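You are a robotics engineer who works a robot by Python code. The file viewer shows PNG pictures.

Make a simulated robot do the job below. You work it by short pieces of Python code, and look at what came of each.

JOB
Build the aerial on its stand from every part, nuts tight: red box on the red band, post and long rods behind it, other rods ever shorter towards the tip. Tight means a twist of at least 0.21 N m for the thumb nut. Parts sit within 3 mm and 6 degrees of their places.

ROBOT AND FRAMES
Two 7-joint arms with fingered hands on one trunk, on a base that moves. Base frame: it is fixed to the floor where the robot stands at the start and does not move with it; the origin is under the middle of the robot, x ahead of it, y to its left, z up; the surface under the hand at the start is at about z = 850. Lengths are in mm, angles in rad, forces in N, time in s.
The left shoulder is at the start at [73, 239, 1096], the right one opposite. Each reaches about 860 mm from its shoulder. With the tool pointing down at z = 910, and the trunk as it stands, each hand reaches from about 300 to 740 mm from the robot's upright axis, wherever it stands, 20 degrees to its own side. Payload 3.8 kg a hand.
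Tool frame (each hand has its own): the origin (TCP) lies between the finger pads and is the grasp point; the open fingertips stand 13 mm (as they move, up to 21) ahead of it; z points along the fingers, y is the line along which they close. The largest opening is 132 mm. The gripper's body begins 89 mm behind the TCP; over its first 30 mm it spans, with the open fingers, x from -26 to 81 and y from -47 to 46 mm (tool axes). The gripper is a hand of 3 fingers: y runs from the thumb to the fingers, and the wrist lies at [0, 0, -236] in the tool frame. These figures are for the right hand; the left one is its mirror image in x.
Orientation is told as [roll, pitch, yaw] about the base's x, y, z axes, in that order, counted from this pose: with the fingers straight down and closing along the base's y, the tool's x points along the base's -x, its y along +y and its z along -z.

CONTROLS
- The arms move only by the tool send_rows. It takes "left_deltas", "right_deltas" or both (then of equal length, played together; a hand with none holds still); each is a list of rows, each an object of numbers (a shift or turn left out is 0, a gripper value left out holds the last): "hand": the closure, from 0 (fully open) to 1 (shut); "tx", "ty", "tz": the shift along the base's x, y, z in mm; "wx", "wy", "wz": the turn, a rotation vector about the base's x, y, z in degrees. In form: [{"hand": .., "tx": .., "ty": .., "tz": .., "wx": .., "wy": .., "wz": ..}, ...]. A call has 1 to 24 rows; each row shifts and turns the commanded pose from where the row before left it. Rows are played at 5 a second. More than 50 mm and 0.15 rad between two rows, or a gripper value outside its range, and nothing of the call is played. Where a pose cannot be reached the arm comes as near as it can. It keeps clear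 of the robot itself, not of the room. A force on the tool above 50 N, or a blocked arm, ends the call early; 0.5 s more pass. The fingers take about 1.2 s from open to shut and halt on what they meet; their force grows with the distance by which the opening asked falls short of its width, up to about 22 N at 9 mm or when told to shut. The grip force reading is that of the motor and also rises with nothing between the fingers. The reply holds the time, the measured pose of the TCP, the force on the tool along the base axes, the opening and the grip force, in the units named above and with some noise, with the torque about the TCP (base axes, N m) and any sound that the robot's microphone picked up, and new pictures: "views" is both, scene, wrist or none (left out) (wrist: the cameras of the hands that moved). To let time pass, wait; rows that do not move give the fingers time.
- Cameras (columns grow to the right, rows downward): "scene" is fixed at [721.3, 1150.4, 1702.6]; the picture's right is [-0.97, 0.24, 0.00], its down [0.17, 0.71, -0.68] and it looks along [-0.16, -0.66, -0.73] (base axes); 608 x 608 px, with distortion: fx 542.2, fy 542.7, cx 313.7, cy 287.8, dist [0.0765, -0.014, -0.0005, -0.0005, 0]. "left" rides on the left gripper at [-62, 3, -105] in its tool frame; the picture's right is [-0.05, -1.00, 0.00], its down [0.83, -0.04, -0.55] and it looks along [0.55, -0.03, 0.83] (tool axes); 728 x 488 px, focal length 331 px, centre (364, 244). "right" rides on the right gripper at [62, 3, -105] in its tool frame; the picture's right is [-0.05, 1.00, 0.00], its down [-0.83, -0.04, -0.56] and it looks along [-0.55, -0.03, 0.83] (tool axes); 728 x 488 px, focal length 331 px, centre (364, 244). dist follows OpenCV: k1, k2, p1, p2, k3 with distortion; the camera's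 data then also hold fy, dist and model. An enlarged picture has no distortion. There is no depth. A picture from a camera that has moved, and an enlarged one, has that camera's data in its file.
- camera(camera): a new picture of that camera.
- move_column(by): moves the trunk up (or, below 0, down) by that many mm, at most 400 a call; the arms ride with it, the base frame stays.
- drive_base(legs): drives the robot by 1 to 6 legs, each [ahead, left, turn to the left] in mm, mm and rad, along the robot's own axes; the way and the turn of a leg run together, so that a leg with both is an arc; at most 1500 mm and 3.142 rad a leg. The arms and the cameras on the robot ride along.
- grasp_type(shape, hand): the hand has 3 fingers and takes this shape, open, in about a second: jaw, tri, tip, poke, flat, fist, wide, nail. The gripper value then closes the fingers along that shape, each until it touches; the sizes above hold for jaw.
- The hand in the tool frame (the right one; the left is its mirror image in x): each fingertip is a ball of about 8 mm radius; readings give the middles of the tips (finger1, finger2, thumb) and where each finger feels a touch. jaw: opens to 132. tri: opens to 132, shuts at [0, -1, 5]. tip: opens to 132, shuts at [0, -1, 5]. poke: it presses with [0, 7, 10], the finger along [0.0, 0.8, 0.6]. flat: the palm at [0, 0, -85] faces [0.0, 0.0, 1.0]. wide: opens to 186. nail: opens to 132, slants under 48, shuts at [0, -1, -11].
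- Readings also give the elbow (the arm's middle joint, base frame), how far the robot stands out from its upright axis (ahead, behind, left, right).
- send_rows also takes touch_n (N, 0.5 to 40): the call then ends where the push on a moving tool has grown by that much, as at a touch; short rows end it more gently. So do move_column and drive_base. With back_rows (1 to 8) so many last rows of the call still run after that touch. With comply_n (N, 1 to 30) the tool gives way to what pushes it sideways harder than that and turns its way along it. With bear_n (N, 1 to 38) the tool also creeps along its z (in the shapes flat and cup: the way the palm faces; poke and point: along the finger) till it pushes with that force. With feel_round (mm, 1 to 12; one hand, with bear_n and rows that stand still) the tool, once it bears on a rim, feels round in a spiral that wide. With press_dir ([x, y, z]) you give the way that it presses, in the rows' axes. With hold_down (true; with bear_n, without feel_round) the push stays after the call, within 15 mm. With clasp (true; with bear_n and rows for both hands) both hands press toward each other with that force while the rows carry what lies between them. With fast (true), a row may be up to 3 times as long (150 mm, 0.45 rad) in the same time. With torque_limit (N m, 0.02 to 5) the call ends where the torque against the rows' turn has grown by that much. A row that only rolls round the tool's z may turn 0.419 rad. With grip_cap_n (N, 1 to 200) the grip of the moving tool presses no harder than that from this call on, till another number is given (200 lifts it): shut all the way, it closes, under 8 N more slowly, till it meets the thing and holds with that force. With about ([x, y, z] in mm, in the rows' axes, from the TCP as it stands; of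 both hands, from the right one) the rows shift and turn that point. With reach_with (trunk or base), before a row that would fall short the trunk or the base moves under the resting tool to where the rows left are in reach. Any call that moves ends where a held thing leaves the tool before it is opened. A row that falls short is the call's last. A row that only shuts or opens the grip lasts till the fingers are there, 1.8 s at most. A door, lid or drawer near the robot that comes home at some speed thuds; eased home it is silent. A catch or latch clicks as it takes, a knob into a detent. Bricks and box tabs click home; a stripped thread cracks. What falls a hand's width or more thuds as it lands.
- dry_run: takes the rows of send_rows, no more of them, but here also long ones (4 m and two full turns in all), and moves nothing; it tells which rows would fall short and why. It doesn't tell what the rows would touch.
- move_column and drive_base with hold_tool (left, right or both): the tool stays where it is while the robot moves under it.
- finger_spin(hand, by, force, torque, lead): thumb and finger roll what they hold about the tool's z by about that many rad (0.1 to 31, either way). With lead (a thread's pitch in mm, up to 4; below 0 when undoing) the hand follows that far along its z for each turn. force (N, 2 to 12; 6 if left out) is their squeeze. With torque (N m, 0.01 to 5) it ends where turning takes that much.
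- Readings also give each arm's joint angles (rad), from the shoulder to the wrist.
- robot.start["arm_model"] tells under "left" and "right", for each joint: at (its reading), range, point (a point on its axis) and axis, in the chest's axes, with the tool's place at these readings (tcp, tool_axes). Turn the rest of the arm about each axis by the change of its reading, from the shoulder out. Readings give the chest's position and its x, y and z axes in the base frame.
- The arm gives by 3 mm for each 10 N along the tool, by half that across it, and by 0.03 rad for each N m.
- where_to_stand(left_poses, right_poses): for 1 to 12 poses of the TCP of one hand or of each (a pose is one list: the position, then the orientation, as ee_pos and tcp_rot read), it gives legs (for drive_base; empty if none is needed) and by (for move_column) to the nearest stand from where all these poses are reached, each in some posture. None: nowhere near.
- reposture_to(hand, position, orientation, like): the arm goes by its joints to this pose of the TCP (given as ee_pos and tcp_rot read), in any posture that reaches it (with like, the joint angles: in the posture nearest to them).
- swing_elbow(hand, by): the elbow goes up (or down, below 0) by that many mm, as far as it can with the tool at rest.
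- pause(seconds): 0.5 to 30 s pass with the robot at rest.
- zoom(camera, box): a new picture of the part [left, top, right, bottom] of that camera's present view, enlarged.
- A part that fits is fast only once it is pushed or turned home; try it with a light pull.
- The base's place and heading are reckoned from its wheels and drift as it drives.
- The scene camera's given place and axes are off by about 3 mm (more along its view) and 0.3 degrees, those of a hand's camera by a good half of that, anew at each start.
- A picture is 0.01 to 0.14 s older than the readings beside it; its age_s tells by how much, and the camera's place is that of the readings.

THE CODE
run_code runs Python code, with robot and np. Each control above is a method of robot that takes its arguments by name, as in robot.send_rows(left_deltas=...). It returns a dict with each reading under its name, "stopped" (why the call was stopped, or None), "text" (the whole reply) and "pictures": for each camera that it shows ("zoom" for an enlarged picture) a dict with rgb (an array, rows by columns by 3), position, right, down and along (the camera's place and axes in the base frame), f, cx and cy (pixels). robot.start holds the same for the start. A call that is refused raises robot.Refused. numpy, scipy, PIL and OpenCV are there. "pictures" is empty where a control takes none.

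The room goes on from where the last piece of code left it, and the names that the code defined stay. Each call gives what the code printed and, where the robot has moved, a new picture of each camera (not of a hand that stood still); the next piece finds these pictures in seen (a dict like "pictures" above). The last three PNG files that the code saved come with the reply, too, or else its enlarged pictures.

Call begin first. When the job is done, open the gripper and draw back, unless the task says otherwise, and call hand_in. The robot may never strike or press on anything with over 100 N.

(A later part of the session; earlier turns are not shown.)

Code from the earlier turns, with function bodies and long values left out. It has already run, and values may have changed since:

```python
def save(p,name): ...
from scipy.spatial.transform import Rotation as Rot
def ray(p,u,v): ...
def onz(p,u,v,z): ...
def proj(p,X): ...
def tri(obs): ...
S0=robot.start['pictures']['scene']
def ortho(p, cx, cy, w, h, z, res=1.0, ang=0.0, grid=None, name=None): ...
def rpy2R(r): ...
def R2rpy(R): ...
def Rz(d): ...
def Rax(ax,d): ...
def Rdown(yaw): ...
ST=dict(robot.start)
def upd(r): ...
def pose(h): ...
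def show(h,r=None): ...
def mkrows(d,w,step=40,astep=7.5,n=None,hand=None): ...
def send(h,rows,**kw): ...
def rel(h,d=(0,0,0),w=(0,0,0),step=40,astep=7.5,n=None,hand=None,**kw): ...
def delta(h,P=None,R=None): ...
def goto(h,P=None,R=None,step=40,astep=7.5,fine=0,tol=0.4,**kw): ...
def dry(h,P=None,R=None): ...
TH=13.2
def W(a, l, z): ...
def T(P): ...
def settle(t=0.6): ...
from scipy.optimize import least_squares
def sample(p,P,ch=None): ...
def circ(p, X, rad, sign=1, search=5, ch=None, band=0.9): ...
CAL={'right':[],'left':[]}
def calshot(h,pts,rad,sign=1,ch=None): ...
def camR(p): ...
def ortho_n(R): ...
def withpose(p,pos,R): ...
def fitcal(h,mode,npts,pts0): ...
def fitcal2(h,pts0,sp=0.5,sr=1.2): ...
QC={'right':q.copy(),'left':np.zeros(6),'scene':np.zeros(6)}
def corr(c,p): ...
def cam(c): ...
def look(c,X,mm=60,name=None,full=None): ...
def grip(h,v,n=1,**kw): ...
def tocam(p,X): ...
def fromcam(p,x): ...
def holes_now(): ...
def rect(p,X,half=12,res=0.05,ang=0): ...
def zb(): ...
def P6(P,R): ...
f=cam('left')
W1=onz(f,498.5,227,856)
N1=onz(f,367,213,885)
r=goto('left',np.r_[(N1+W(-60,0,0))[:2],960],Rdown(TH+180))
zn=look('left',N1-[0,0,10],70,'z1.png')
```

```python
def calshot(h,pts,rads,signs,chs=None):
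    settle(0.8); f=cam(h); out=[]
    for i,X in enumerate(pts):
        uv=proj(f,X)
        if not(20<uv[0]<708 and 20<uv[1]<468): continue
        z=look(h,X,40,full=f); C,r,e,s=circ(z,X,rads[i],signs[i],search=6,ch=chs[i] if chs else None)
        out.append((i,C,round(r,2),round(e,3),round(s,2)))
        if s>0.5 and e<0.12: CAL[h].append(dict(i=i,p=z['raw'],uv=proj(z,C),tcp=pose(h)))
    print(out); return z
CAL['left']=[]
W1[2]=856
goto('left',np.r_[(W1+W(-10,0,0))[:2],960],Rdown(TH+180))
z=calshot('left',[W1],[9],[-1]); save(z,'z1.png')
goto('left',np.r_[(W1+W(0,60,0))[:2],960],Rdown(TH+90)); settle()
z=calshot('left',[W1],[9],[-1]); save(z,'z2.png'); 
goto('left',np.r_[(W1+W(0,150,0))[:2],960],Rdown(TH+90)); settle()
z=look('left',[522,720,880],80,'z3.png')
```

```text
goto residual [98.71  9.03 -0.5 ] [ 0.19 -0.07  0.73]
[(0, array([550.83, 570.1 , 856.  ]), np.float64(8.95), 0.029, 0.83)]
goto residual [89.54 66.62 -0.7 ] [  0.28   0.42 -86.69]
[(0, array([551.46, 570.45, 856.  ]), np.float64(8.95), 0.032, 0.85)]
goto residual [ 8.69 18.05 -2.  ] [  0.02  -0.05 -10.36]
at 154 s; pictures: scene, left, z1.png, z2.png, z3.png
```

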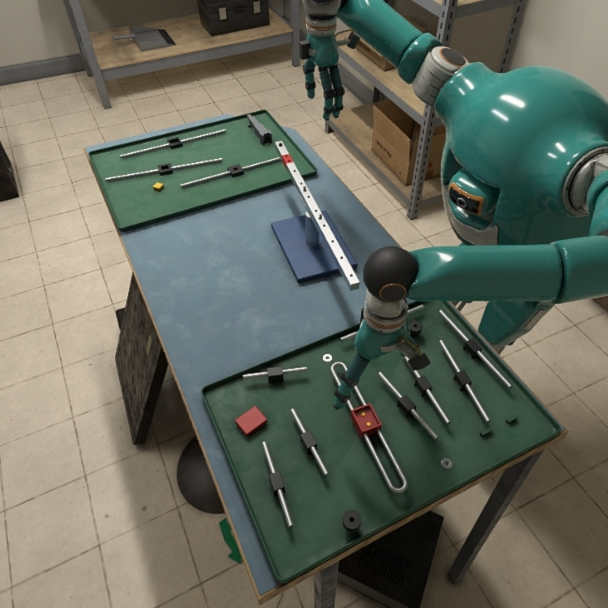

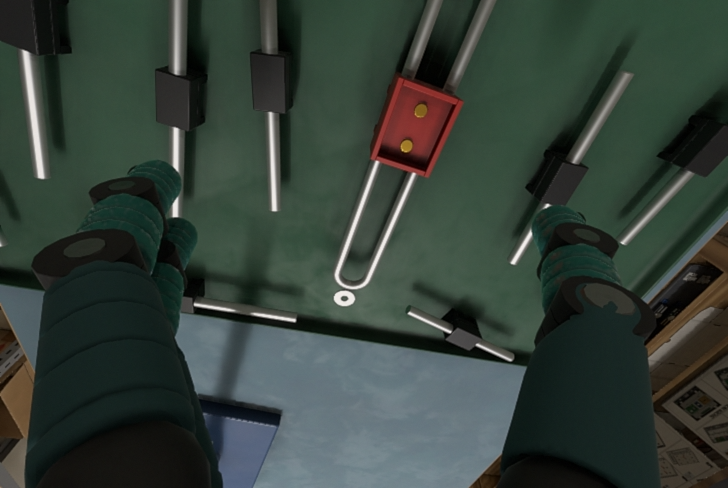

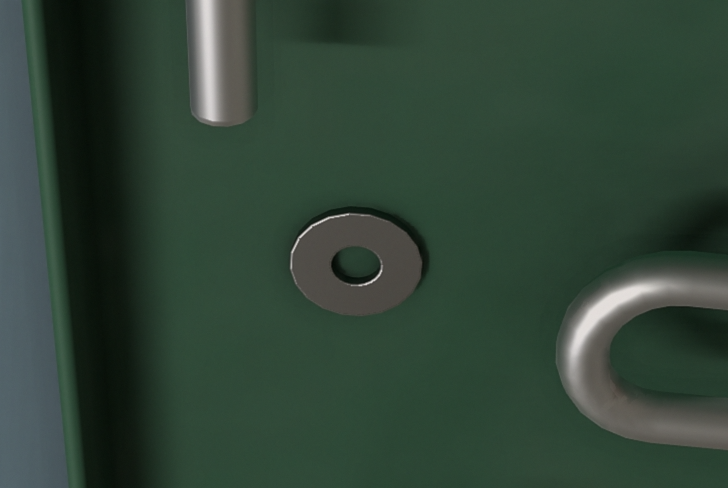

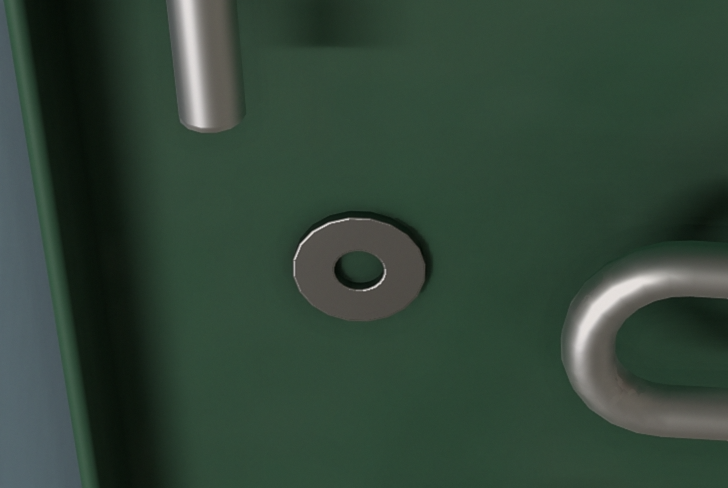

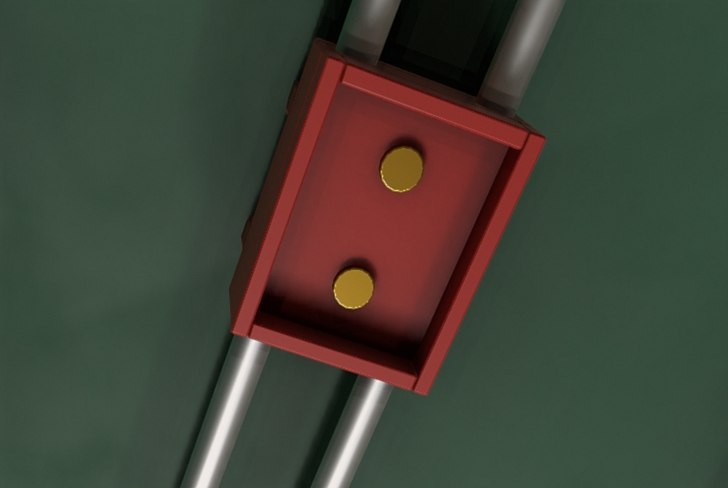

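```python
print(ST['text'])
s=cam('scene')
ortho(s,500,250,700,400,866,0.8,np.radians(TH),50,'z1.png');
ortho(S0,500,250,700,400,866,0.8,np.radians(TH),50,'z2.png');
look('scene',[500,260,960],220,'z3.png');
```

```text
time_s: 154.5
left_ee_pos: [504.9, 698.8, 962.8]
left_tcp_rot: [0.0, 0.0, 1.984]
left_contact_force: [-0.6, 0.7, 0.3]
left_mean force: [-0.16, -0.06, -0.14]
left_ft_torque: [-0.02, 0.02, 0.0]
left_finger_gap: 131.8
left_finger_force: 0.1
left_shape: jaw
left_fingertips: [[-11.2, 74.5, 5.0], [12.3, 73.7, 5.1], [0.2, -75.1, 3.7]]
left_joint angles: [-0.984, 2.559, 1.496, 1.251, -1.241, 1.539, 0.677]
left_elbow: [210.2, 747.6, 1199.0]
right_ee_pos: [440.9, 76.8, 1101.2]
right_tcp_rot: [0.007, 0.002, 0.224]
right_contact_force: [-0.1, 0.2, -0.8]
right_mean force: [0.07, -0.08, 0.1]
right_ft_torque: [0.0, 0.0, -0.02]
right_finger_gap: 78.1
right_finger_force: 0.0
right_shape: jaw
right_fingertips: [[12.0, 46.8, 5.0], [-12.0, 47.7, 5.6], [-0.6, -49.5, 4.2]]
right_joint angles: [2.231, 1.676, -1.131, 2.093, 2.171, -1.887, -0.517]
right_elbow: [335.7, -181.3, 1227.6]
trunk travel left (down, up): [-400.0, 81.0]
robot x, y, heading: [26.3, 272.3, 0.233]
stands out: [652.0, 280.0, 499.0, 580.0]
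chest position: [57.8, 276.6, 1098.2]
chest axes: [[0.888, 0.2114, -0.4083], [-0.2316, 0.9728, 0.0], [0.3972, 0.0945, 0.9128]]
at 154 s; pictures: z1.png, z2.png, z3.png
```

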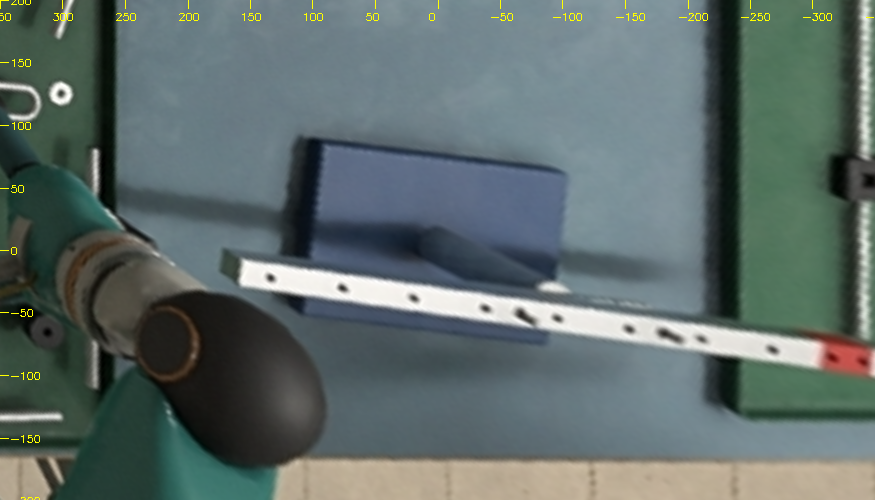

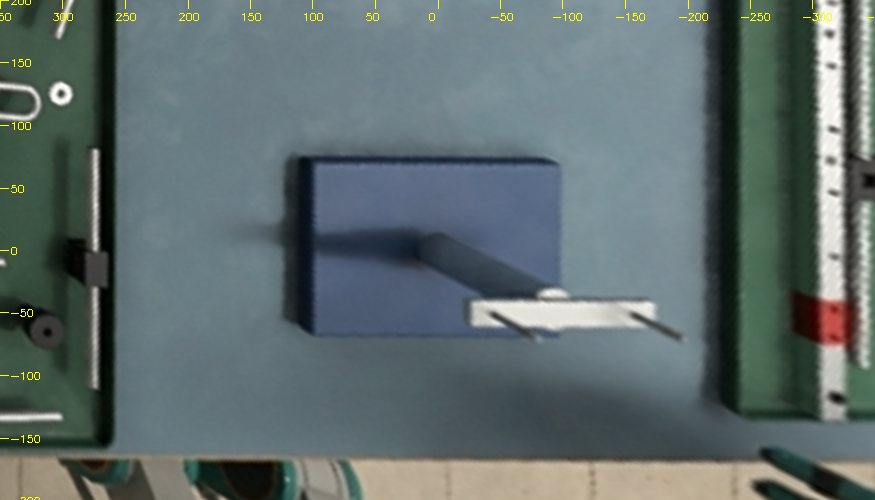

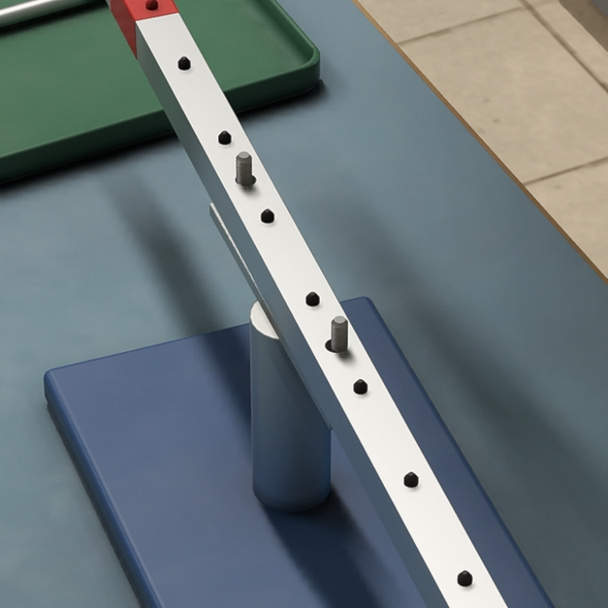

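```python
AM=robot.start['arm_model']
def fk(h,qj):
    m=AM[h]; Rr=np.eye(3); t=np.zeros(3); pts=[]
    for i in range(7):
        a=np.array(m['axis'][i]);a=a/np.linalg.norm(a); p=np.array(m['point'][i]); pts.append(Rr@p+t)
        Ri=Rot.from_rotvec(a*(qj[i]-m['at'][i])).as_matrix()
        t=Rr@(p-Ri@p)+t; Rr=Rr@Ri
    return Rr@np.array(m['tcp'])+t, Rr@np.array(m['tool_axes']).T, np.array(pts)
qq=[1.911, 1.004, -1.388, 1.497, 1.667, -1.485, -0.658]
a=fk('right',qq);b=fk('left',qq);print(a[0],b[0]);print(a[1]);print(b[1]);print(a[2],b[2])
LOG=[]
def send(h,rows,**kw):
    r=None
    for i in range(0,len(rows),24):
        r=upd(robot.send_rows(**{h+'_deltas':rows[i:i+24]},**kw)); LOG.append(r['text'])
        extra=[k for k in r if k not in KNOWN]
        for k in extra: print('  >',k,':',r[k])
        if r['stopped']: print('STOPPED:',r['stopped']); break
    return r
KNOWN=set(robot.start.keys())|{'left_mean force','right_mean force','left_touch','right_touch',"left joints allow a turn about the tool's z of","right joints allow a turn about the tool's z of"}
class Short(Exception): pass
def goto(h,P=None,R=None,step=40,astep=7.5,check=True,**kw):
    p,Rc=pose(h)
    if P is None: P=p
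    if R is None: R=Rc
    d,w=delta(h,P,R)
    rows=mkrows(d,w,step,astep)
    if check and (np.linalg.norm(d)>15 or np.linalg.norm(w)>5) and 'reach_with' not in kw:
        t=robot.dry_run(**{h+'_deltas':rows if len(rows)<=24 else mkrows(d,w,n=24)})['text']
        if not t.startswith('every row'): raise Short(t)
    r=send(h,rows,**kw)
    d,w=delta(h,P,R)
    if np.linalg.norm(d)>5 or np.linalg.norm(w)>2:
        if r['stopped'] and 'touch_n' in kw: return r
        settle(); d,w=delta(h,P,R)
        if np.linalg.norm(d)>5 or np.linalg.norm(w)>2: raise Short('residual %s %s\n%s'%(d,w,r['text']))
    return r
p,R=pose('left'); r=goto('left',p+W(-80,0,200)); show('left'); print(ST['left_joint angles'])
```

```text
[ 582.21 -169.96   21.01] [582.32 170.08  21.07]
[[-0.91  0.    0.42]
 [ 0.    1.   -0.  ]
 [-0.42 -0.   -0.91]]
[[ 0.91  0.    0.42]
 [ 0.   -1.    0.  ]
 [ 0.42 -0.   -0.91]]
[[  20.   -173.9     0.  ]
 [  39.23 -234.86   26.  ]
 [ 108.69 -287.42   68.01]
 [ 286.79 -385.46  170.27]
 [ 363.11 -328.32  199.61]
 [ 482.67 -169.05  235.34]
 [ 505.84 -169.26  185.47]] [[ 20.   173.9    0.  ]
 [ 39.25 234.87  26.03]
 [108.78 287.44  68.04]
 [286.89 385.49 170.33]
 [363.17 328.35 199.69]
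 [482.78 169.11 235.45]
 [505.91 169.37 185.57]]
left pos [ 427.2  681.4 1161.6] rpy [  0.    0.  113.7] F [0.  0.9 0.7] T [0.03, -0.01, -0.02] gap 131.8 gf 0.0 stop None
[-0.532, 2.473, 1.447, 1.255, -1.075, 1.936, 0.733]
at 156 s; pictures: scene, left
```

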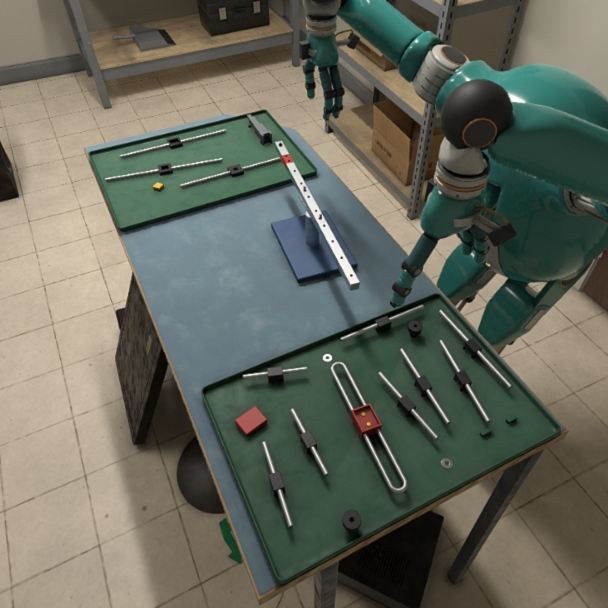

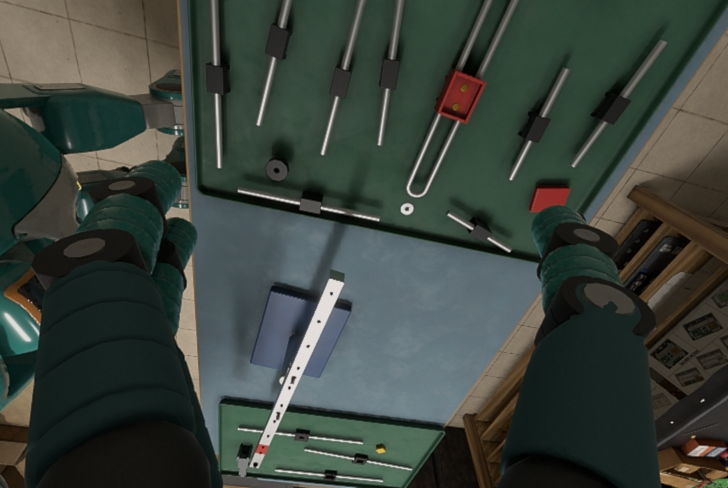

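```python
def chest(): return np.array(ST['chest position']),np.array(ST['chest axes']).T
def fkw(h,qj):
    c,Rc=chest(); p,R,pts=fk(h,qj); return c+Rc@p,Rc@R,c+pts@Rc.T
def ik(h,P,R,like):
    lo,hi=np.array(AM[h]['range']).T
    def res(q):
        p,Rr,_=fkw(h,q); return np.r_[(p-P),Rot.from_matrix(Rr@R.T).as_rotvec()*300,(q-like)*2]
    s=least_squares(res,np.clip(like,lo+1e-3,hi-1e-3),bounds=(lo,hi)); return s.x,np.linalg.norm(s.fun[:6])
qa=np.array(ST['left_joint angles']); print(fkw('left',qa)[0],pose('left')[0])
Pg=W(540,580,1160); qb,e=ik('left',Pg,Rdown(TH+180),np.array([2.2,1.1,-1.2,1.6,1.9,-1.8,-0.4])); print(qb,e)
for t in np.linspace(0,1,11):
    p,R,pts=fkw('left',qa+(qb-qa)*t); print(round(t,1),'tcp',T(p),'elbow',T(pts[3]),'wrist',T(pts[5]))
```

```text
[ 425.76  680.87 1161.17] [ 427.2  681.4 1161.6]
[ 2.41  1.5  -1.37  1.59  2.03 -2.01 -0.85] 0.02409573732401495
0.0 tcp [ 569.99  565.65 1161.17] elbow [ 323.6   685.88 1278.22] wrist [ 569.88  565.28 1397.54]
0.1 tcp [ 594.36  520.83 1226.97] elbow [ 278.51  706.89 1297.35] wrist [ 526.34  611.06 1434.58]
0.2 tcp [ 611.68  505.97 1331.32] elbow [ 237.5  730.7 1297.1] wrist [ 484.95  665.1  1451.69]
0.3 tcp [ 617.87  549.28 1448.36] elbow [ 207.62  754.6  1280.84] wrist [ 453.02  718.68 1447.96]
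0.4 tcp [ 620.78  651.56 1527.59] elbow [ 193.74  775.45 1254.64] wrist [ 437.62  762.24 1427.22]
0.5 tcp [ 639.75  770.27 1526.87] elbow [ 197.56  790.28 1226.17] wrist [ 442.25  787.03 1398.08]
0.6 tcp [ 682.29  839.53 1446.56] elbow [ 217.2   796.74 1203.36] wrist [ 464.43  787.08 1371.36]
0.7 tcp [ 723.26  818.9  1328.72] elbow [ 247.46  793.57 1192.85] wrist [ 495.79  760.85 1356.25]
0.8 tcp [ 719.51  727.92 1223.84] elbow [ 280.78  780.87 1198.66] wrist [ 524.91  711.88 1357.04]
0.9 tcp [ 650.85  630.19 1163.46] elbow [ 308.73  760.04 1221.51] wrist [ 541.52  648.1  1372.25]
1.0 tcp [ 540.    579.99 1159.99] elbow [ 323.52  733.57 1258.68] wrist [ 540.05  579.95 1396.36]
at 156 s; pictures: none, as the robot has not moved
```

```python
Pg=W(600,570,1120); qb,e=ik('left',Pg,Rdown(TH+180),np.array([2.2,1.2,-1.3,1.5,1.9,-1.8,-0.7])); print(qb,e)
try:
    r=upd(robot.reposture_to(hand='left',position=Pg.tolist(),orientation=R2rpy(Rdown(TH+180)).tolist(),like=qb.tolist())); print(r['text'][:600])
except robot.Refused as ex: print(ex)
```

```text
[ 2.24  1.37 -1.28  1.45  1.9  -1.95 -0.92] 0.005822258405399304
time_s: 163.7
left_ee_pos: [452.8, 691.4, 1120.1]
left_tcp_rot: [0.0, -0.002, -2.913]
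left_contact_force: [-0.8, 0.8, -0.8]
left_ft_torque: [0.02, 0.01, -0.01]
left_finger_gap: 131.8
left_finger_force: 0.1
left_shape: jaw
left_fingertips: [[-11.2, 74.5, 5.0], [12.3, 73.7, 5.1], [0.2, -75.1, 3.7]]
left_joint angles: [2.271, 1.37, -1.319, 1.443, 1.916, -1.941, -0.927]
left_elbow: [193.2, 774.6, 1239.6]
right_ee_pos: [440.9, 76.8, 1101.4]
right_tcp_rot: [0.007, 0.0, 0.224]
right_contact_force: [-0.2, -0.3, -0.2]
right_ft_torque: [0.01, -0.02, 0.0]
right_finger_gap: 78.1
right_finger_force: 0.1
ri
at 164 s; pictures: scene, left
```

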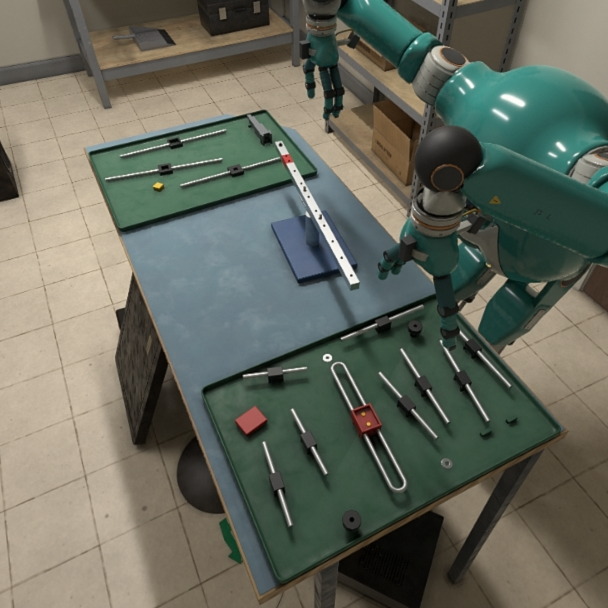

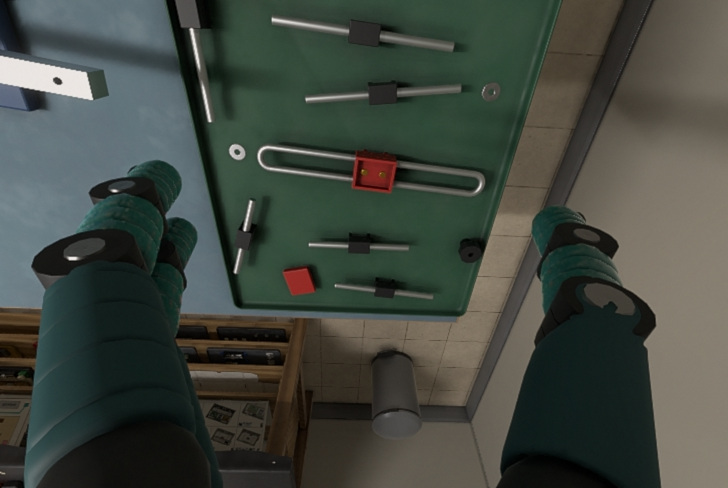

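```python
s=cam('scene')
BOOM=[onz(s,280.5,143,975),onz(s,355,284,975)]; print(BOOM,[T(b) for b in BOOM])
OBS=[(BOOM[0]-[0,0,9],BOOM[1]-[0,0,9],22)]
def segd(P,a,b):
    t=np.clip((P-a)@(b-a)/((b-a)@(b-a)),0,1); return np.linalg.norm(P-(a+t[...,None]*(b-a)),axis=-1)
def handpts(h,gap):
    g=gap/2+8; sx=1 if h=='right' else -1; L=[]
    for x in (-12,12):
        L+=[(x,g,5,9),(x,max(g+12,38),-15,12),(x,max(g+5,50),-50,14),(x,35,-90,18)]
    L+=[(0,-g,5,9),(0,-max(g+12,38),-15,12),(0,-max(g+5,50),-50,14),(0,-35,-90,18),(0,0,-120,45),(sx*62,0,-115,25),(0,0,-190,45),(0,0,-236,50)]
    return np.array(L,float)
def clearance(h,P,R):
    p,Rc=pose(h); d,w=delta(h,P,R); L=handpts(h,ST[h+'_finger_gap']); best=1e9
    for t in np.linspace(0,1,40):
        Rt=Rot.from_rotvec(np.radians(w)*t).as_matrix()@Rc; X=p+d*t+L[:,:3]@Rt.T
        for a,b,r in OBS: best=min(best,(segd(X,a,b)-r-L[:,3]).min())
    return best
def go(h,P=None,R=None,**kw):
    p,Rc=pose(h); P=p if P is None else np.array(P,float); R=Rc if R is None else R
    c=clearance(h,P,R)
    if c<8: raise Short('too near the aerial: %.1f'%c)
    return goto(h,P,R,**kw)
f=cam('left'); 
B1=onz(f,364,172,882);B2=onz(f,381.5,173.5,882); W1=onz(f,237,152,856);W2=onz(f,490.5,91,856); print(B1,B2,W1,W2)
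ptsL=[B1,B2,W1,W2]; radsL=[3,3,9,9]; sg=[-1]*4; chs=[(0,1,0),(0,1,0),None,None]
CAL['left']=[]
MBx=(B1+B2)/2
for yaw,back,zz in [(180,20,960),(180,20,1040),(135,10,960),(90,30,1000)]:
    P=MBx+Rz(TH+yaw)@np.array([back,0,0]); P[2]=zz
    go('left',P,Rdown(TH+yaw)); calshot('left',ptsL,radsL,sg,chs); print(ST['left_joint angles'])
save(cam('left'),'z1.png')
```

```text
[array([522.56,   6.62, 975.  ]), array([482.78, 500.34, 975.  ])] [array([ 510.27, -112.88,  975.  ]), array([584.28, 376.88, 975.  ])]
[524.37 710.89 882.  ] [520.69 729.74 882.  ] [551.38 568.75 856.  ] [414.26 814.12 856.  ]
[(0, array([524.4 , 712.76, 882.  ]), np.float64(3.42), 0.029, 0.79), (1, array([521.5 , 732.23, 882.  ]), np.float64(3.43), 0.022, 0.8), (2, array([551.49, 570.23, 856.  ]), np.float64(8.75), 0.029, 1.0), (3, array([414.85, 815.58, 856.  ]), np.float64(8.89), 0.029, 0.89)]
[1.981, 1.316, -1.412, 1.436, 1.792, -1.595, -1.012]
[(0, array([525.41, 712.28, 882.  ]), np.float64(3.4), 0.045, 0.85), (1, array([522.52, 731.93, 882.  ]), np.float64(3.42), 0.031, 0.77), (2, array([552.26, 569.19, 856.  ]), np.float64(8.8), 0.03, 1.0), (3, array([415.24, 815.56, 856.  ]), np.float64(8.93), 0.029, 0.87)]
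[2.1, 1.297, -1.346, 1.339, 1.817, -1.78, -1.035]
[(0, array([524.67, 712.87, 882.  ]), np.float64(3.26), 0.029, 0.99), (1, array([521.77, 732.49, 882.  ]), np.float64(3.29), 0.037, 0.96), (2, array([551.23, 569.43, 856.  ]), np.float64(8.79), 0.031, 1.0)]
[1.922, 1.286, -1.328, 1.368, 1.747, -1.627, -1.834]
[(0, array([524.28, 712.83, 882.  ]), np.float64(3.25), 0.028, 1.0), (1, array([521.4, 732.5, 882. ]), np.float64(3.24), 0.027, 1.0), (2, array([550.33, 568.86, 856.  ]), np.float64(8.82), 0.032, 1.0)]
[1.991, 1.283, -1.309, 1.244, 1.754, -1.733, -2.723]
at 173 s; pictures: scene, left, z1.png
```

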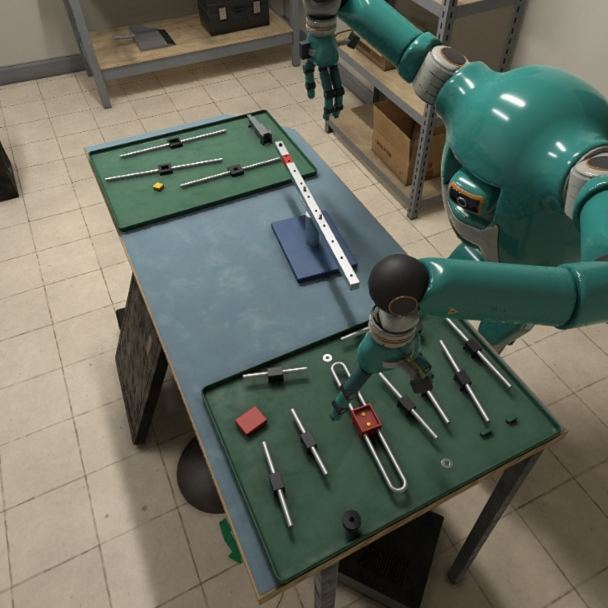

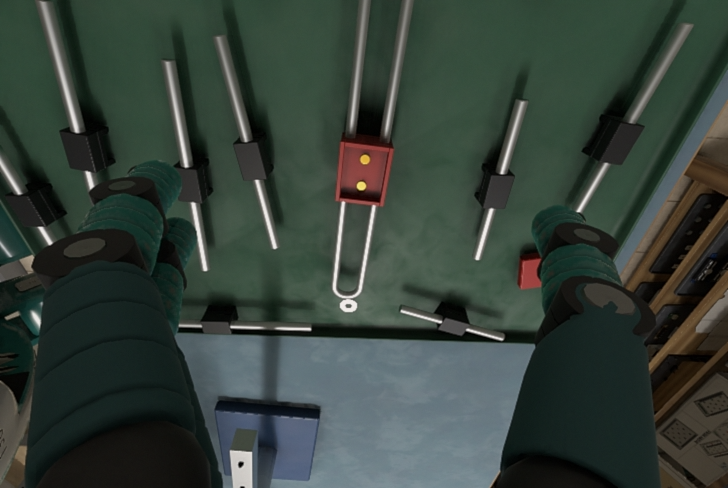

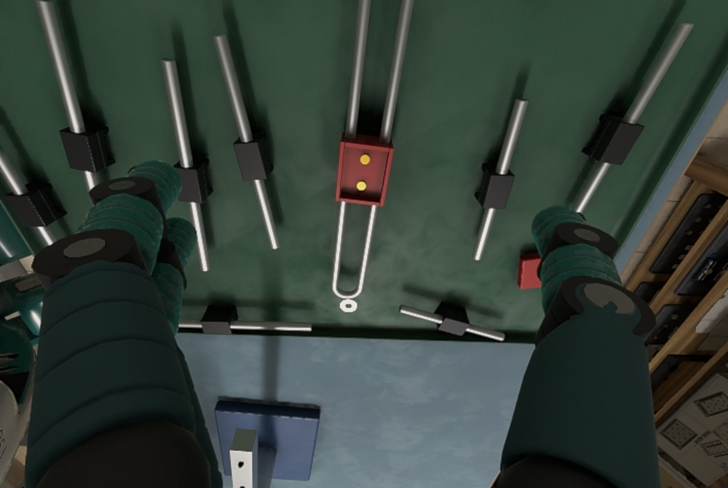

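```python
views=[]
for yaw,back,zz in [(180,60,1000),(225,10,960),(270,10,960),(270,0,1050),(315,10,970),(360,0,970)]:
    P=MBx+Rz(TH+yaw)@np.array([back,0,0]); P[2]=zz
    go('left',P,Rdown(TH+yaw)); calshot('left',ptsL,radsL,sg,chs); views.append(cam('left'))
q,PL=fitcal2('left',ptsL,sp=0.7,sr=0.7); print(np.linalg.norm(PL[0]-PL[1]))
save(cam('left'),'z1.png')
```

```text
[(0, array([524.54, 712.39, 882.  ]), np.float64(3.42), 0.03, 0.74), (1, array([521.67, 732.  , 882.  ]), np.float64(3.44), 0.029, 0.65), (2, array([556.21, 565.97, 856.  ]), np.float64(8.55), 0.328, 0.1), (3, array([414.87, 815.76, 856.  ]), np.float64(8.93), 0.028, 0.88)]
[(0, array([525.25, 713.  , 882.  ]), np.float64(3.42), 0.024, 0.68), (1, array([522.39, 732.49, 882.  ]), np.float64(3.43), 0.027, 0.65), (3, array([415.42, 816.2 , 856.  ]), np.float64(8.92), 0.031, 0.61)]
[(0, array([526.51, 714.46, 882.  ]), np.float64(3.43), 0.005, 0.68), (1, array([523.65, 734.04, 882.  ]), np.float64(3.44), 0.029, 0.69), (3, array([415.81, 818.41, 856.  ]), np.float64(8.98), 0.031, 0.92)]
[(0, array([526.19, 713.22, 882.  ]), np.float64(3.42), 0.03, 0.72), (1, array([523.31, 732.88, 882.  ]), np.float64(3.44), 0.03, 0.64), (3, array([415.46, 816.9 , 856.  ]), np.float64(8.97), 0.033, 0.85)]
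[(0, array([525.22, 713.77, 882.  ]), np.float64(3.39), 0.03, 0.74), (1, array([522.31, 733.32, 882.  ]), np.float64(3.43), 0.029, 0.7), (3, array([413.86, 817.64, 856.  ]), np.float64(9.0), 0.054, 0.87)]
[(0, array([524.42, 714.36, 882.  ]), np.float64(3.35), 0.045, 0.94), (1, array([521.53, 733.9 , 882.  ]), np.float64(3.36), 0.032, 0.82), (2, array([549.74, 572.4 , 856.  ]), np.float64(8.68), 0.03, 1.0), (3, array([412.5 , 817.64, 856.  ]), np.float64(9.0), 0.06, 0.65)]
q [-0.07 -0.87 -0.59 -0.04  3.78  2.58] +- [0.31 0.85 1.12 1.11 1.42 2.06] 
pts [[525.   713.33 878.89]
 [522.09 733.22 878.9 ]
 [550.98 570.03 854.75]
 [413.71 817.18 854.98]] chi2 16.94337374958806 54
20.09436475998406
at 190 s; pictures: scene, left, z1.png
```

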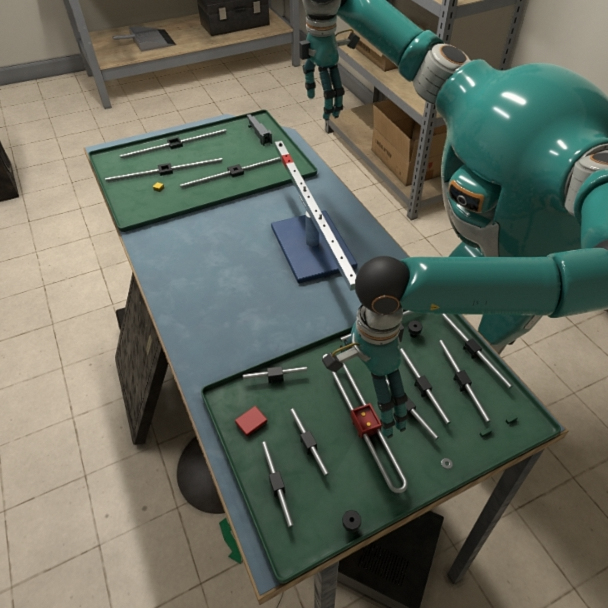

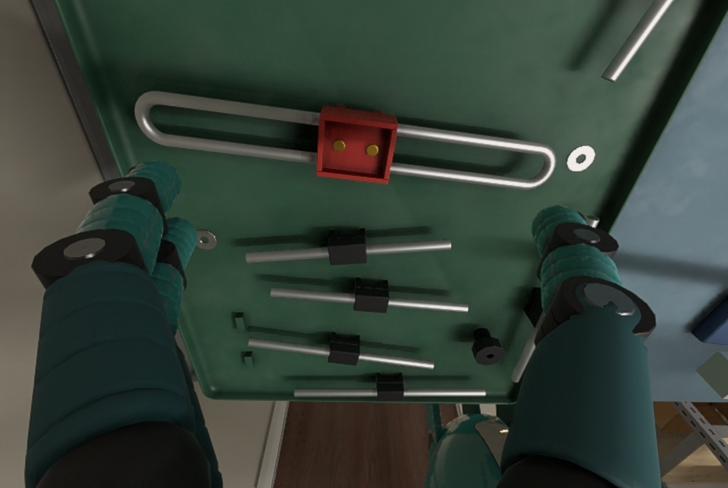

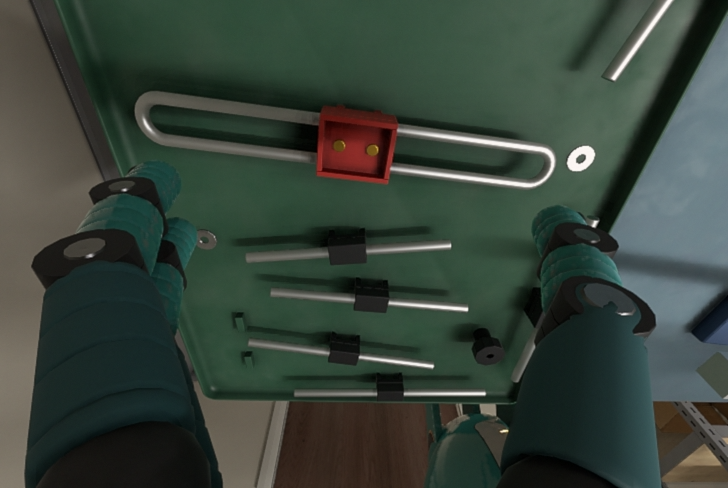

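```python
QC['left']=q.copy(); W1=PL[2].copy(); W2=PL[3].copy()
f=cam('left'); Hd6=onz(f,348,252,880); N1=onz(f,488,355,885); print(Hd6,N1)
ha=look('left',Hd6-[0,0,10],50,'z1.png'); na=look('left',N1-[0,0,10],50)
go('left',np.r_[(Hd6+W(0,-90,0))[:2],930],Rdown(TH+270)); settle()
hb=look('left',Hd6-[0,0,10],50,'z2.png')
save(na,'z3.png')
```

```text
[449.39 709.12 880.  ] [377.17 561.12 885.  ]
at 193 s; pictures: scene, left, z1.png, z2.png, z3.png
```

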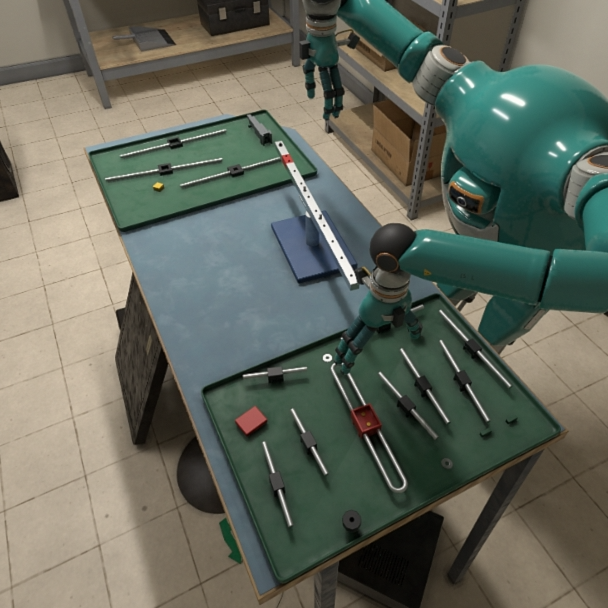

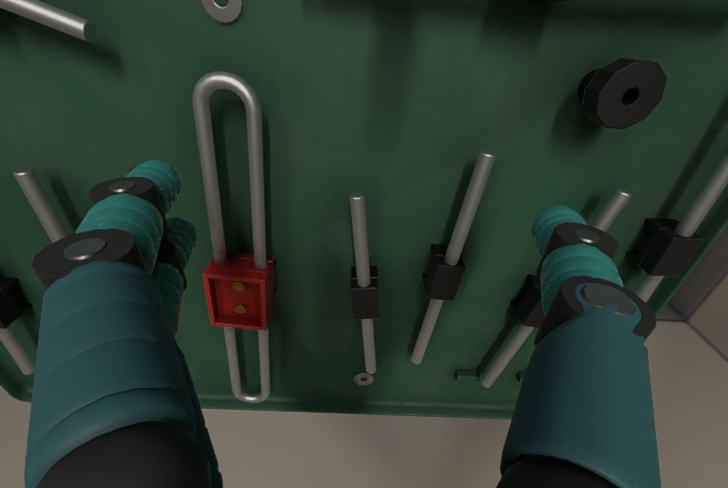

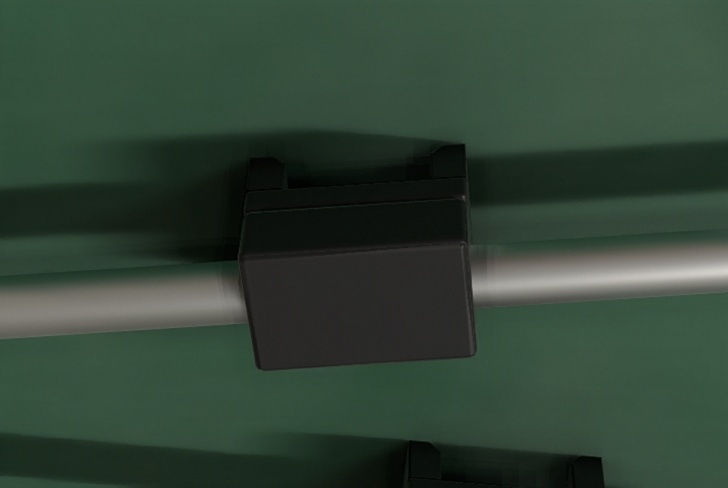

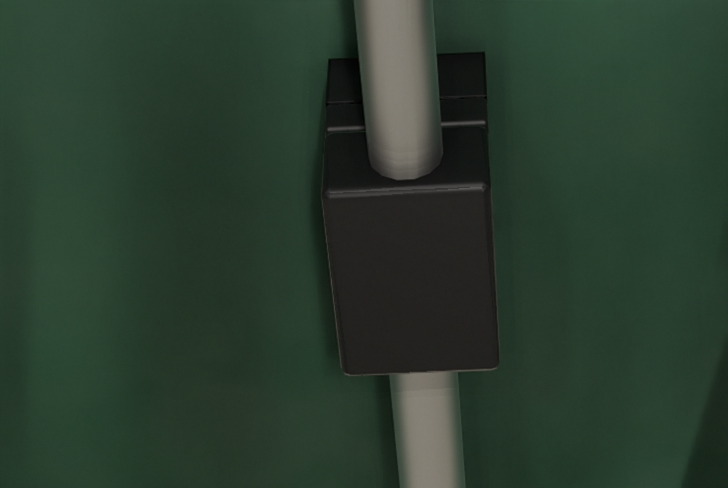

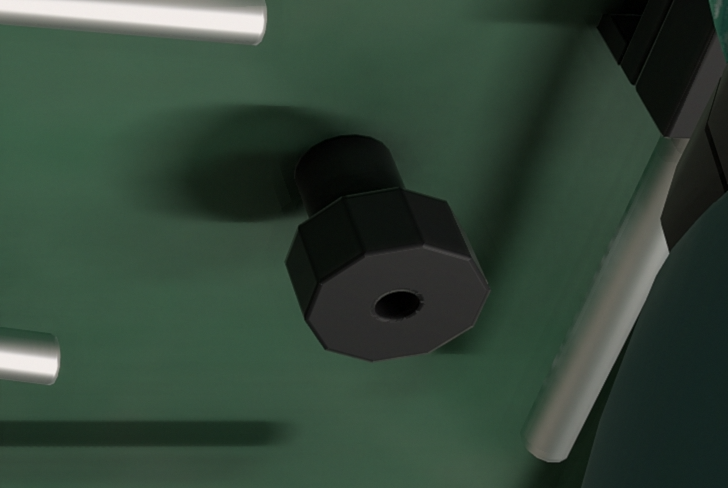

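```python
C=[tri([(ha,*a),(hb,*b)]) for a,b in [((468,243),(324,190)),((476,355),(490,186)),((257,369),(499,368)),((239,256),(342,375)),((465,144),(329,59)),((468,177),(327,104)),((468,196),(327,130))]]
for c in C: print(c)
print([np.linalg.norm(C[i][0]-C[(i+1)%4][0]) for i in range(4)])
nb=look('left',N1,50,'z1.png')
f=cam('left')
X,e=tri([(na,398,304),(f,630,95.5),(zn,335,272)]); print(X,e)
for u,v in [(421,246),(470,258),(490,289),(474,325),(428,353),(373,361),(326,348),(305,317),(320,283),(366,255)]:
    print(np.round(np.linalg.norm(onz(na,u,v,X[2])-X),1),end=' ')
def vert(p,u,v,XY):
    o,d=ray(p,u,v); t=((np.array(XY[:2])-o[:2])@d[:2])/(d[:2]@d[:2]); return o+t*d
print(vert(na,404,187,onz(na,421,246,X[2])))
print(np.linalg.norm(onz(na,295,170,854)-onz(na,394,165,854)))
print('legs',np.linalg.norm(onz(ha,288,187,861)-onz(ha,432,181,861)), 'rod d',np.linalg.norm(onz(hb,368,150,873)-onz(hb,442,150,873)))
```

```text
(array([456.72, 697.83, 875.69]), [0.12, 0.12])
(array([440.37, 692.21, 875.57]), [0.14, 0.14])
(array([430.88, 718.17, 875.31]), [0.0, 0.0])
(array([447.54, 724.06, 875.7 ]), [0.15, 0.15])
(array([457.06, 698.  , 853.09]), [0.03, 0.03])
(array([457.09, 697.8 , 861.38]), [0.06, 0.06])
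(array([456.93, 697.84, 865.71]), [0.09, 0.09])
[np.float64(17.296564816562615), np.float64(27.639603896380915), np.float64(17.67413795837477), np.float64(27.787037156576865)]
[371.25 554.25 879.9 ] [0.3, 0.29, 0.3]
13.1 13.5 14.0 14.4 14.6 14.3 14.0 13.9 13.6 13.1 [384.75 556.18 869.08]
16.141033611117933
legs 18.34223608900971 rod d 7.803371130950884
at 193 s; pictures: z1.png
```

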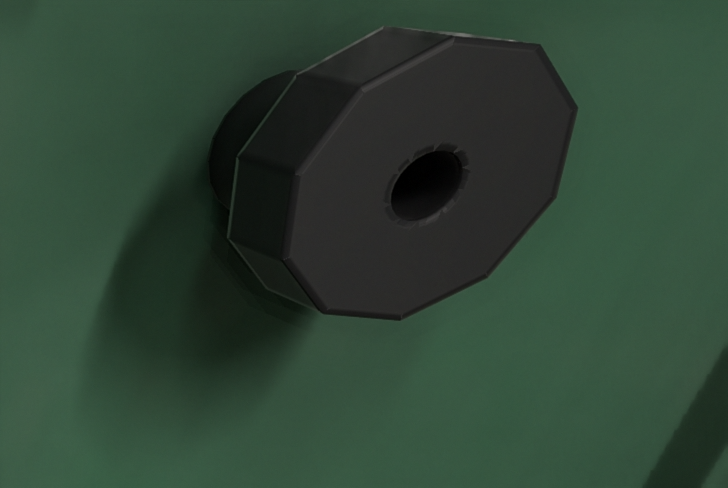

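```python
FLOOR=853.2
go('left',np.r_[W2[:2],930],Rdown(TH+270))
upd(robot.grasp_type(shape='nail',hand='left')); grip('left',0.78,2); settle(); show('left'); print(ST['left_fingertips'])
go('left',np.r_[W2[:2],890],Rdown(TH+270)); settle()
f=cam('left'); z=look('left',W2,70,'z1.png'); print(circ(z,W2,9,-1))
look('scene',pose('left')[0],120,'z2.png');
look('left',pose('left')[0]+[0,0,8],70,'z3.png');
```

```text
left pos [415.  816.7 930.7] rpy [ -0.1  -0.2 -76.7] F [-0.3  0.3  0.1] T [0.01, -0.01, 0.0] gap 30.5 gf 0.1 stop None
[[-12.0, 23.2, -11.3], [12.5, 23.1, -11.3], [0.0, -24.3, -11.4]]
(array([413.73, 817.12, 854.98]), np.float64(8.98591724863154), 0.029927815399909186, 0.8196254987059362)
at 200 s; pictures: scene, left, z1.png, z2.png, z3.png
```

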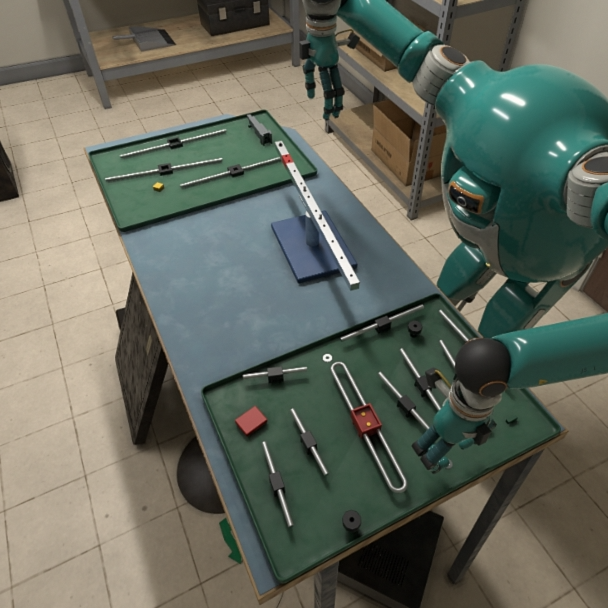

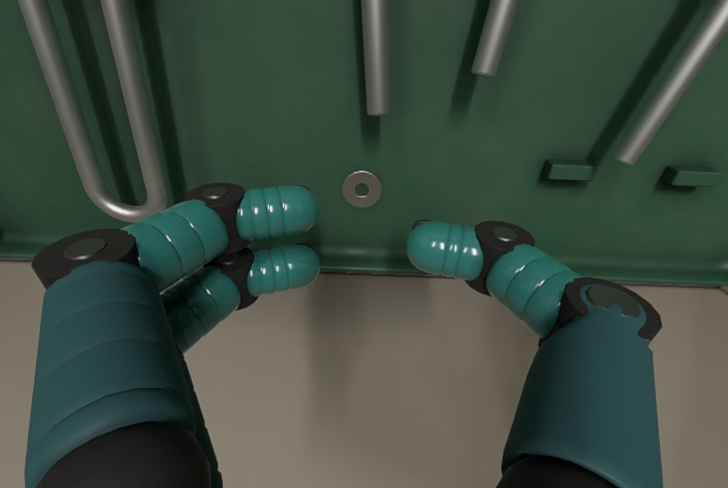

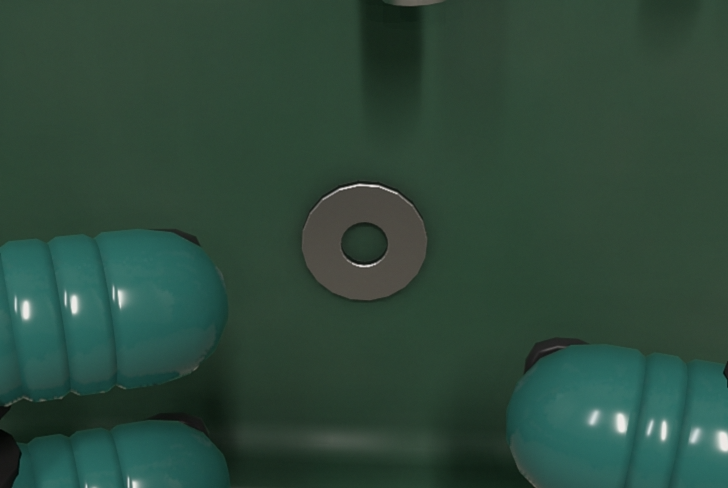

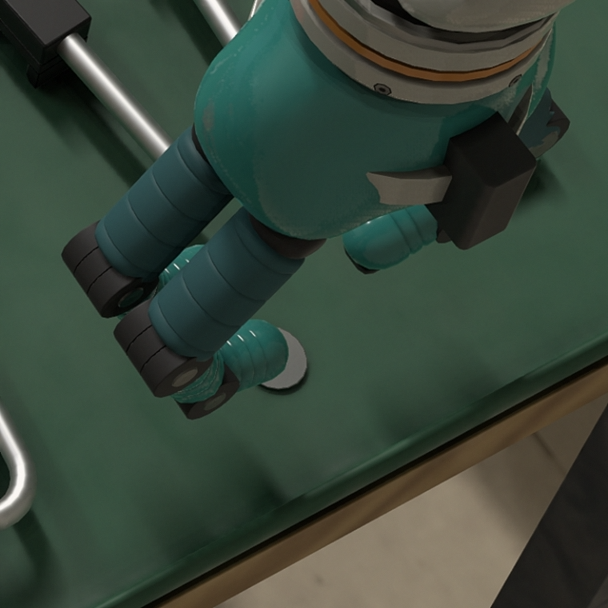

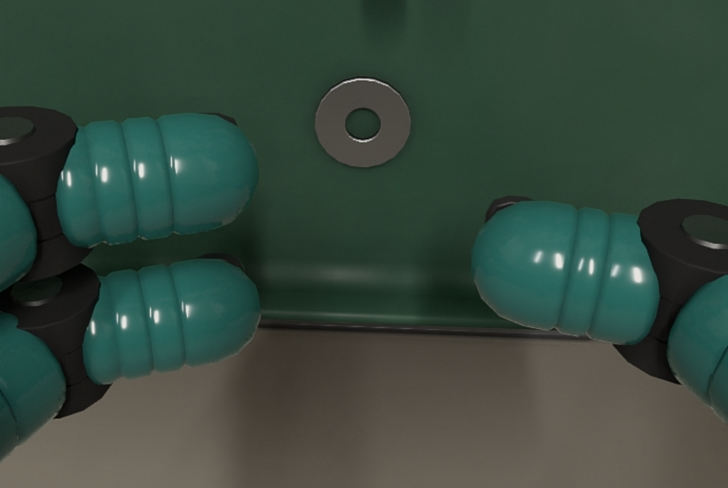

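```python
def finfo(h):
    print('  tips',ST[h+'_fingertips'],'touch',LAST.get(h+'_touch'))
LAST={}
_upd=upd
def upd(r):
    global LAST
    LAST=r
    for k,v in r.items():
        if k!='pictures': ST[k]=v
    return r
p,R=pose('left'); print(p-W2)
tgt=W2+Rdown(TH+270)@np.array([0,0.6,0]); 
goto('left',np.r_[tgt[:2],862],step=8); settle(); show('left')
z=look('left',W2,50); c=circ(z,W2,9,-1); print(c, 'washer in tool',pose('left')[1].T@(c[0]-pose('left')[0]))
r=rel('left',(0,0,-14),step=1.0,touch_n=2); show('left'); finfo('left')
look('left',W2,60,'z1.png');
```

```text
[ 0.09 -0.78 34.72]
left pos [414.3 817.3 862.1] rpy [ -0.1  -0.1 -76.8] F [ 0.1 -0.8 -0.6] T [0.02, -0.03, 0.03] gap 30.5 gf 0.0 stop None
(array([414.66, 818.18, 854.98]), np.float64(9.068405982488393), 0.028022002433958804, 0.8595861908807072) washer in tool [0.79 0.56 7.12]
  > stopped in row 14 (left hand) : the force on the tool changed by as much as was asked; the commanded pose now lies on the row's line, as far along as the tool got
STOPPED: stopped in row 14 (left hand): the force on the tool changed by as much as was asked; the commanded pose now lies on the row's line, as far along as the tool got
left pos [414.6 817.2 850.9] rpy [ -0.1  -0.1 -76.8] F [0.5 1.2 0.3] T [-0.02, 0.0, 0.04] gap 30.3 gf 0.0 stop stopped in row 14 (left hand): the force on the tool changed by as much as was asked; the commanded pose now lies on the row's line, as far along as the tool got
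  tips [[-12.0, 21.7, -10.9], [12.5, 23.1, -11.3], [0.0, -24.3, -11.4]] touch [None, [12.7, 18.3, -2.5], None]
at 205 s; pictures: scene, left, z1.png
```

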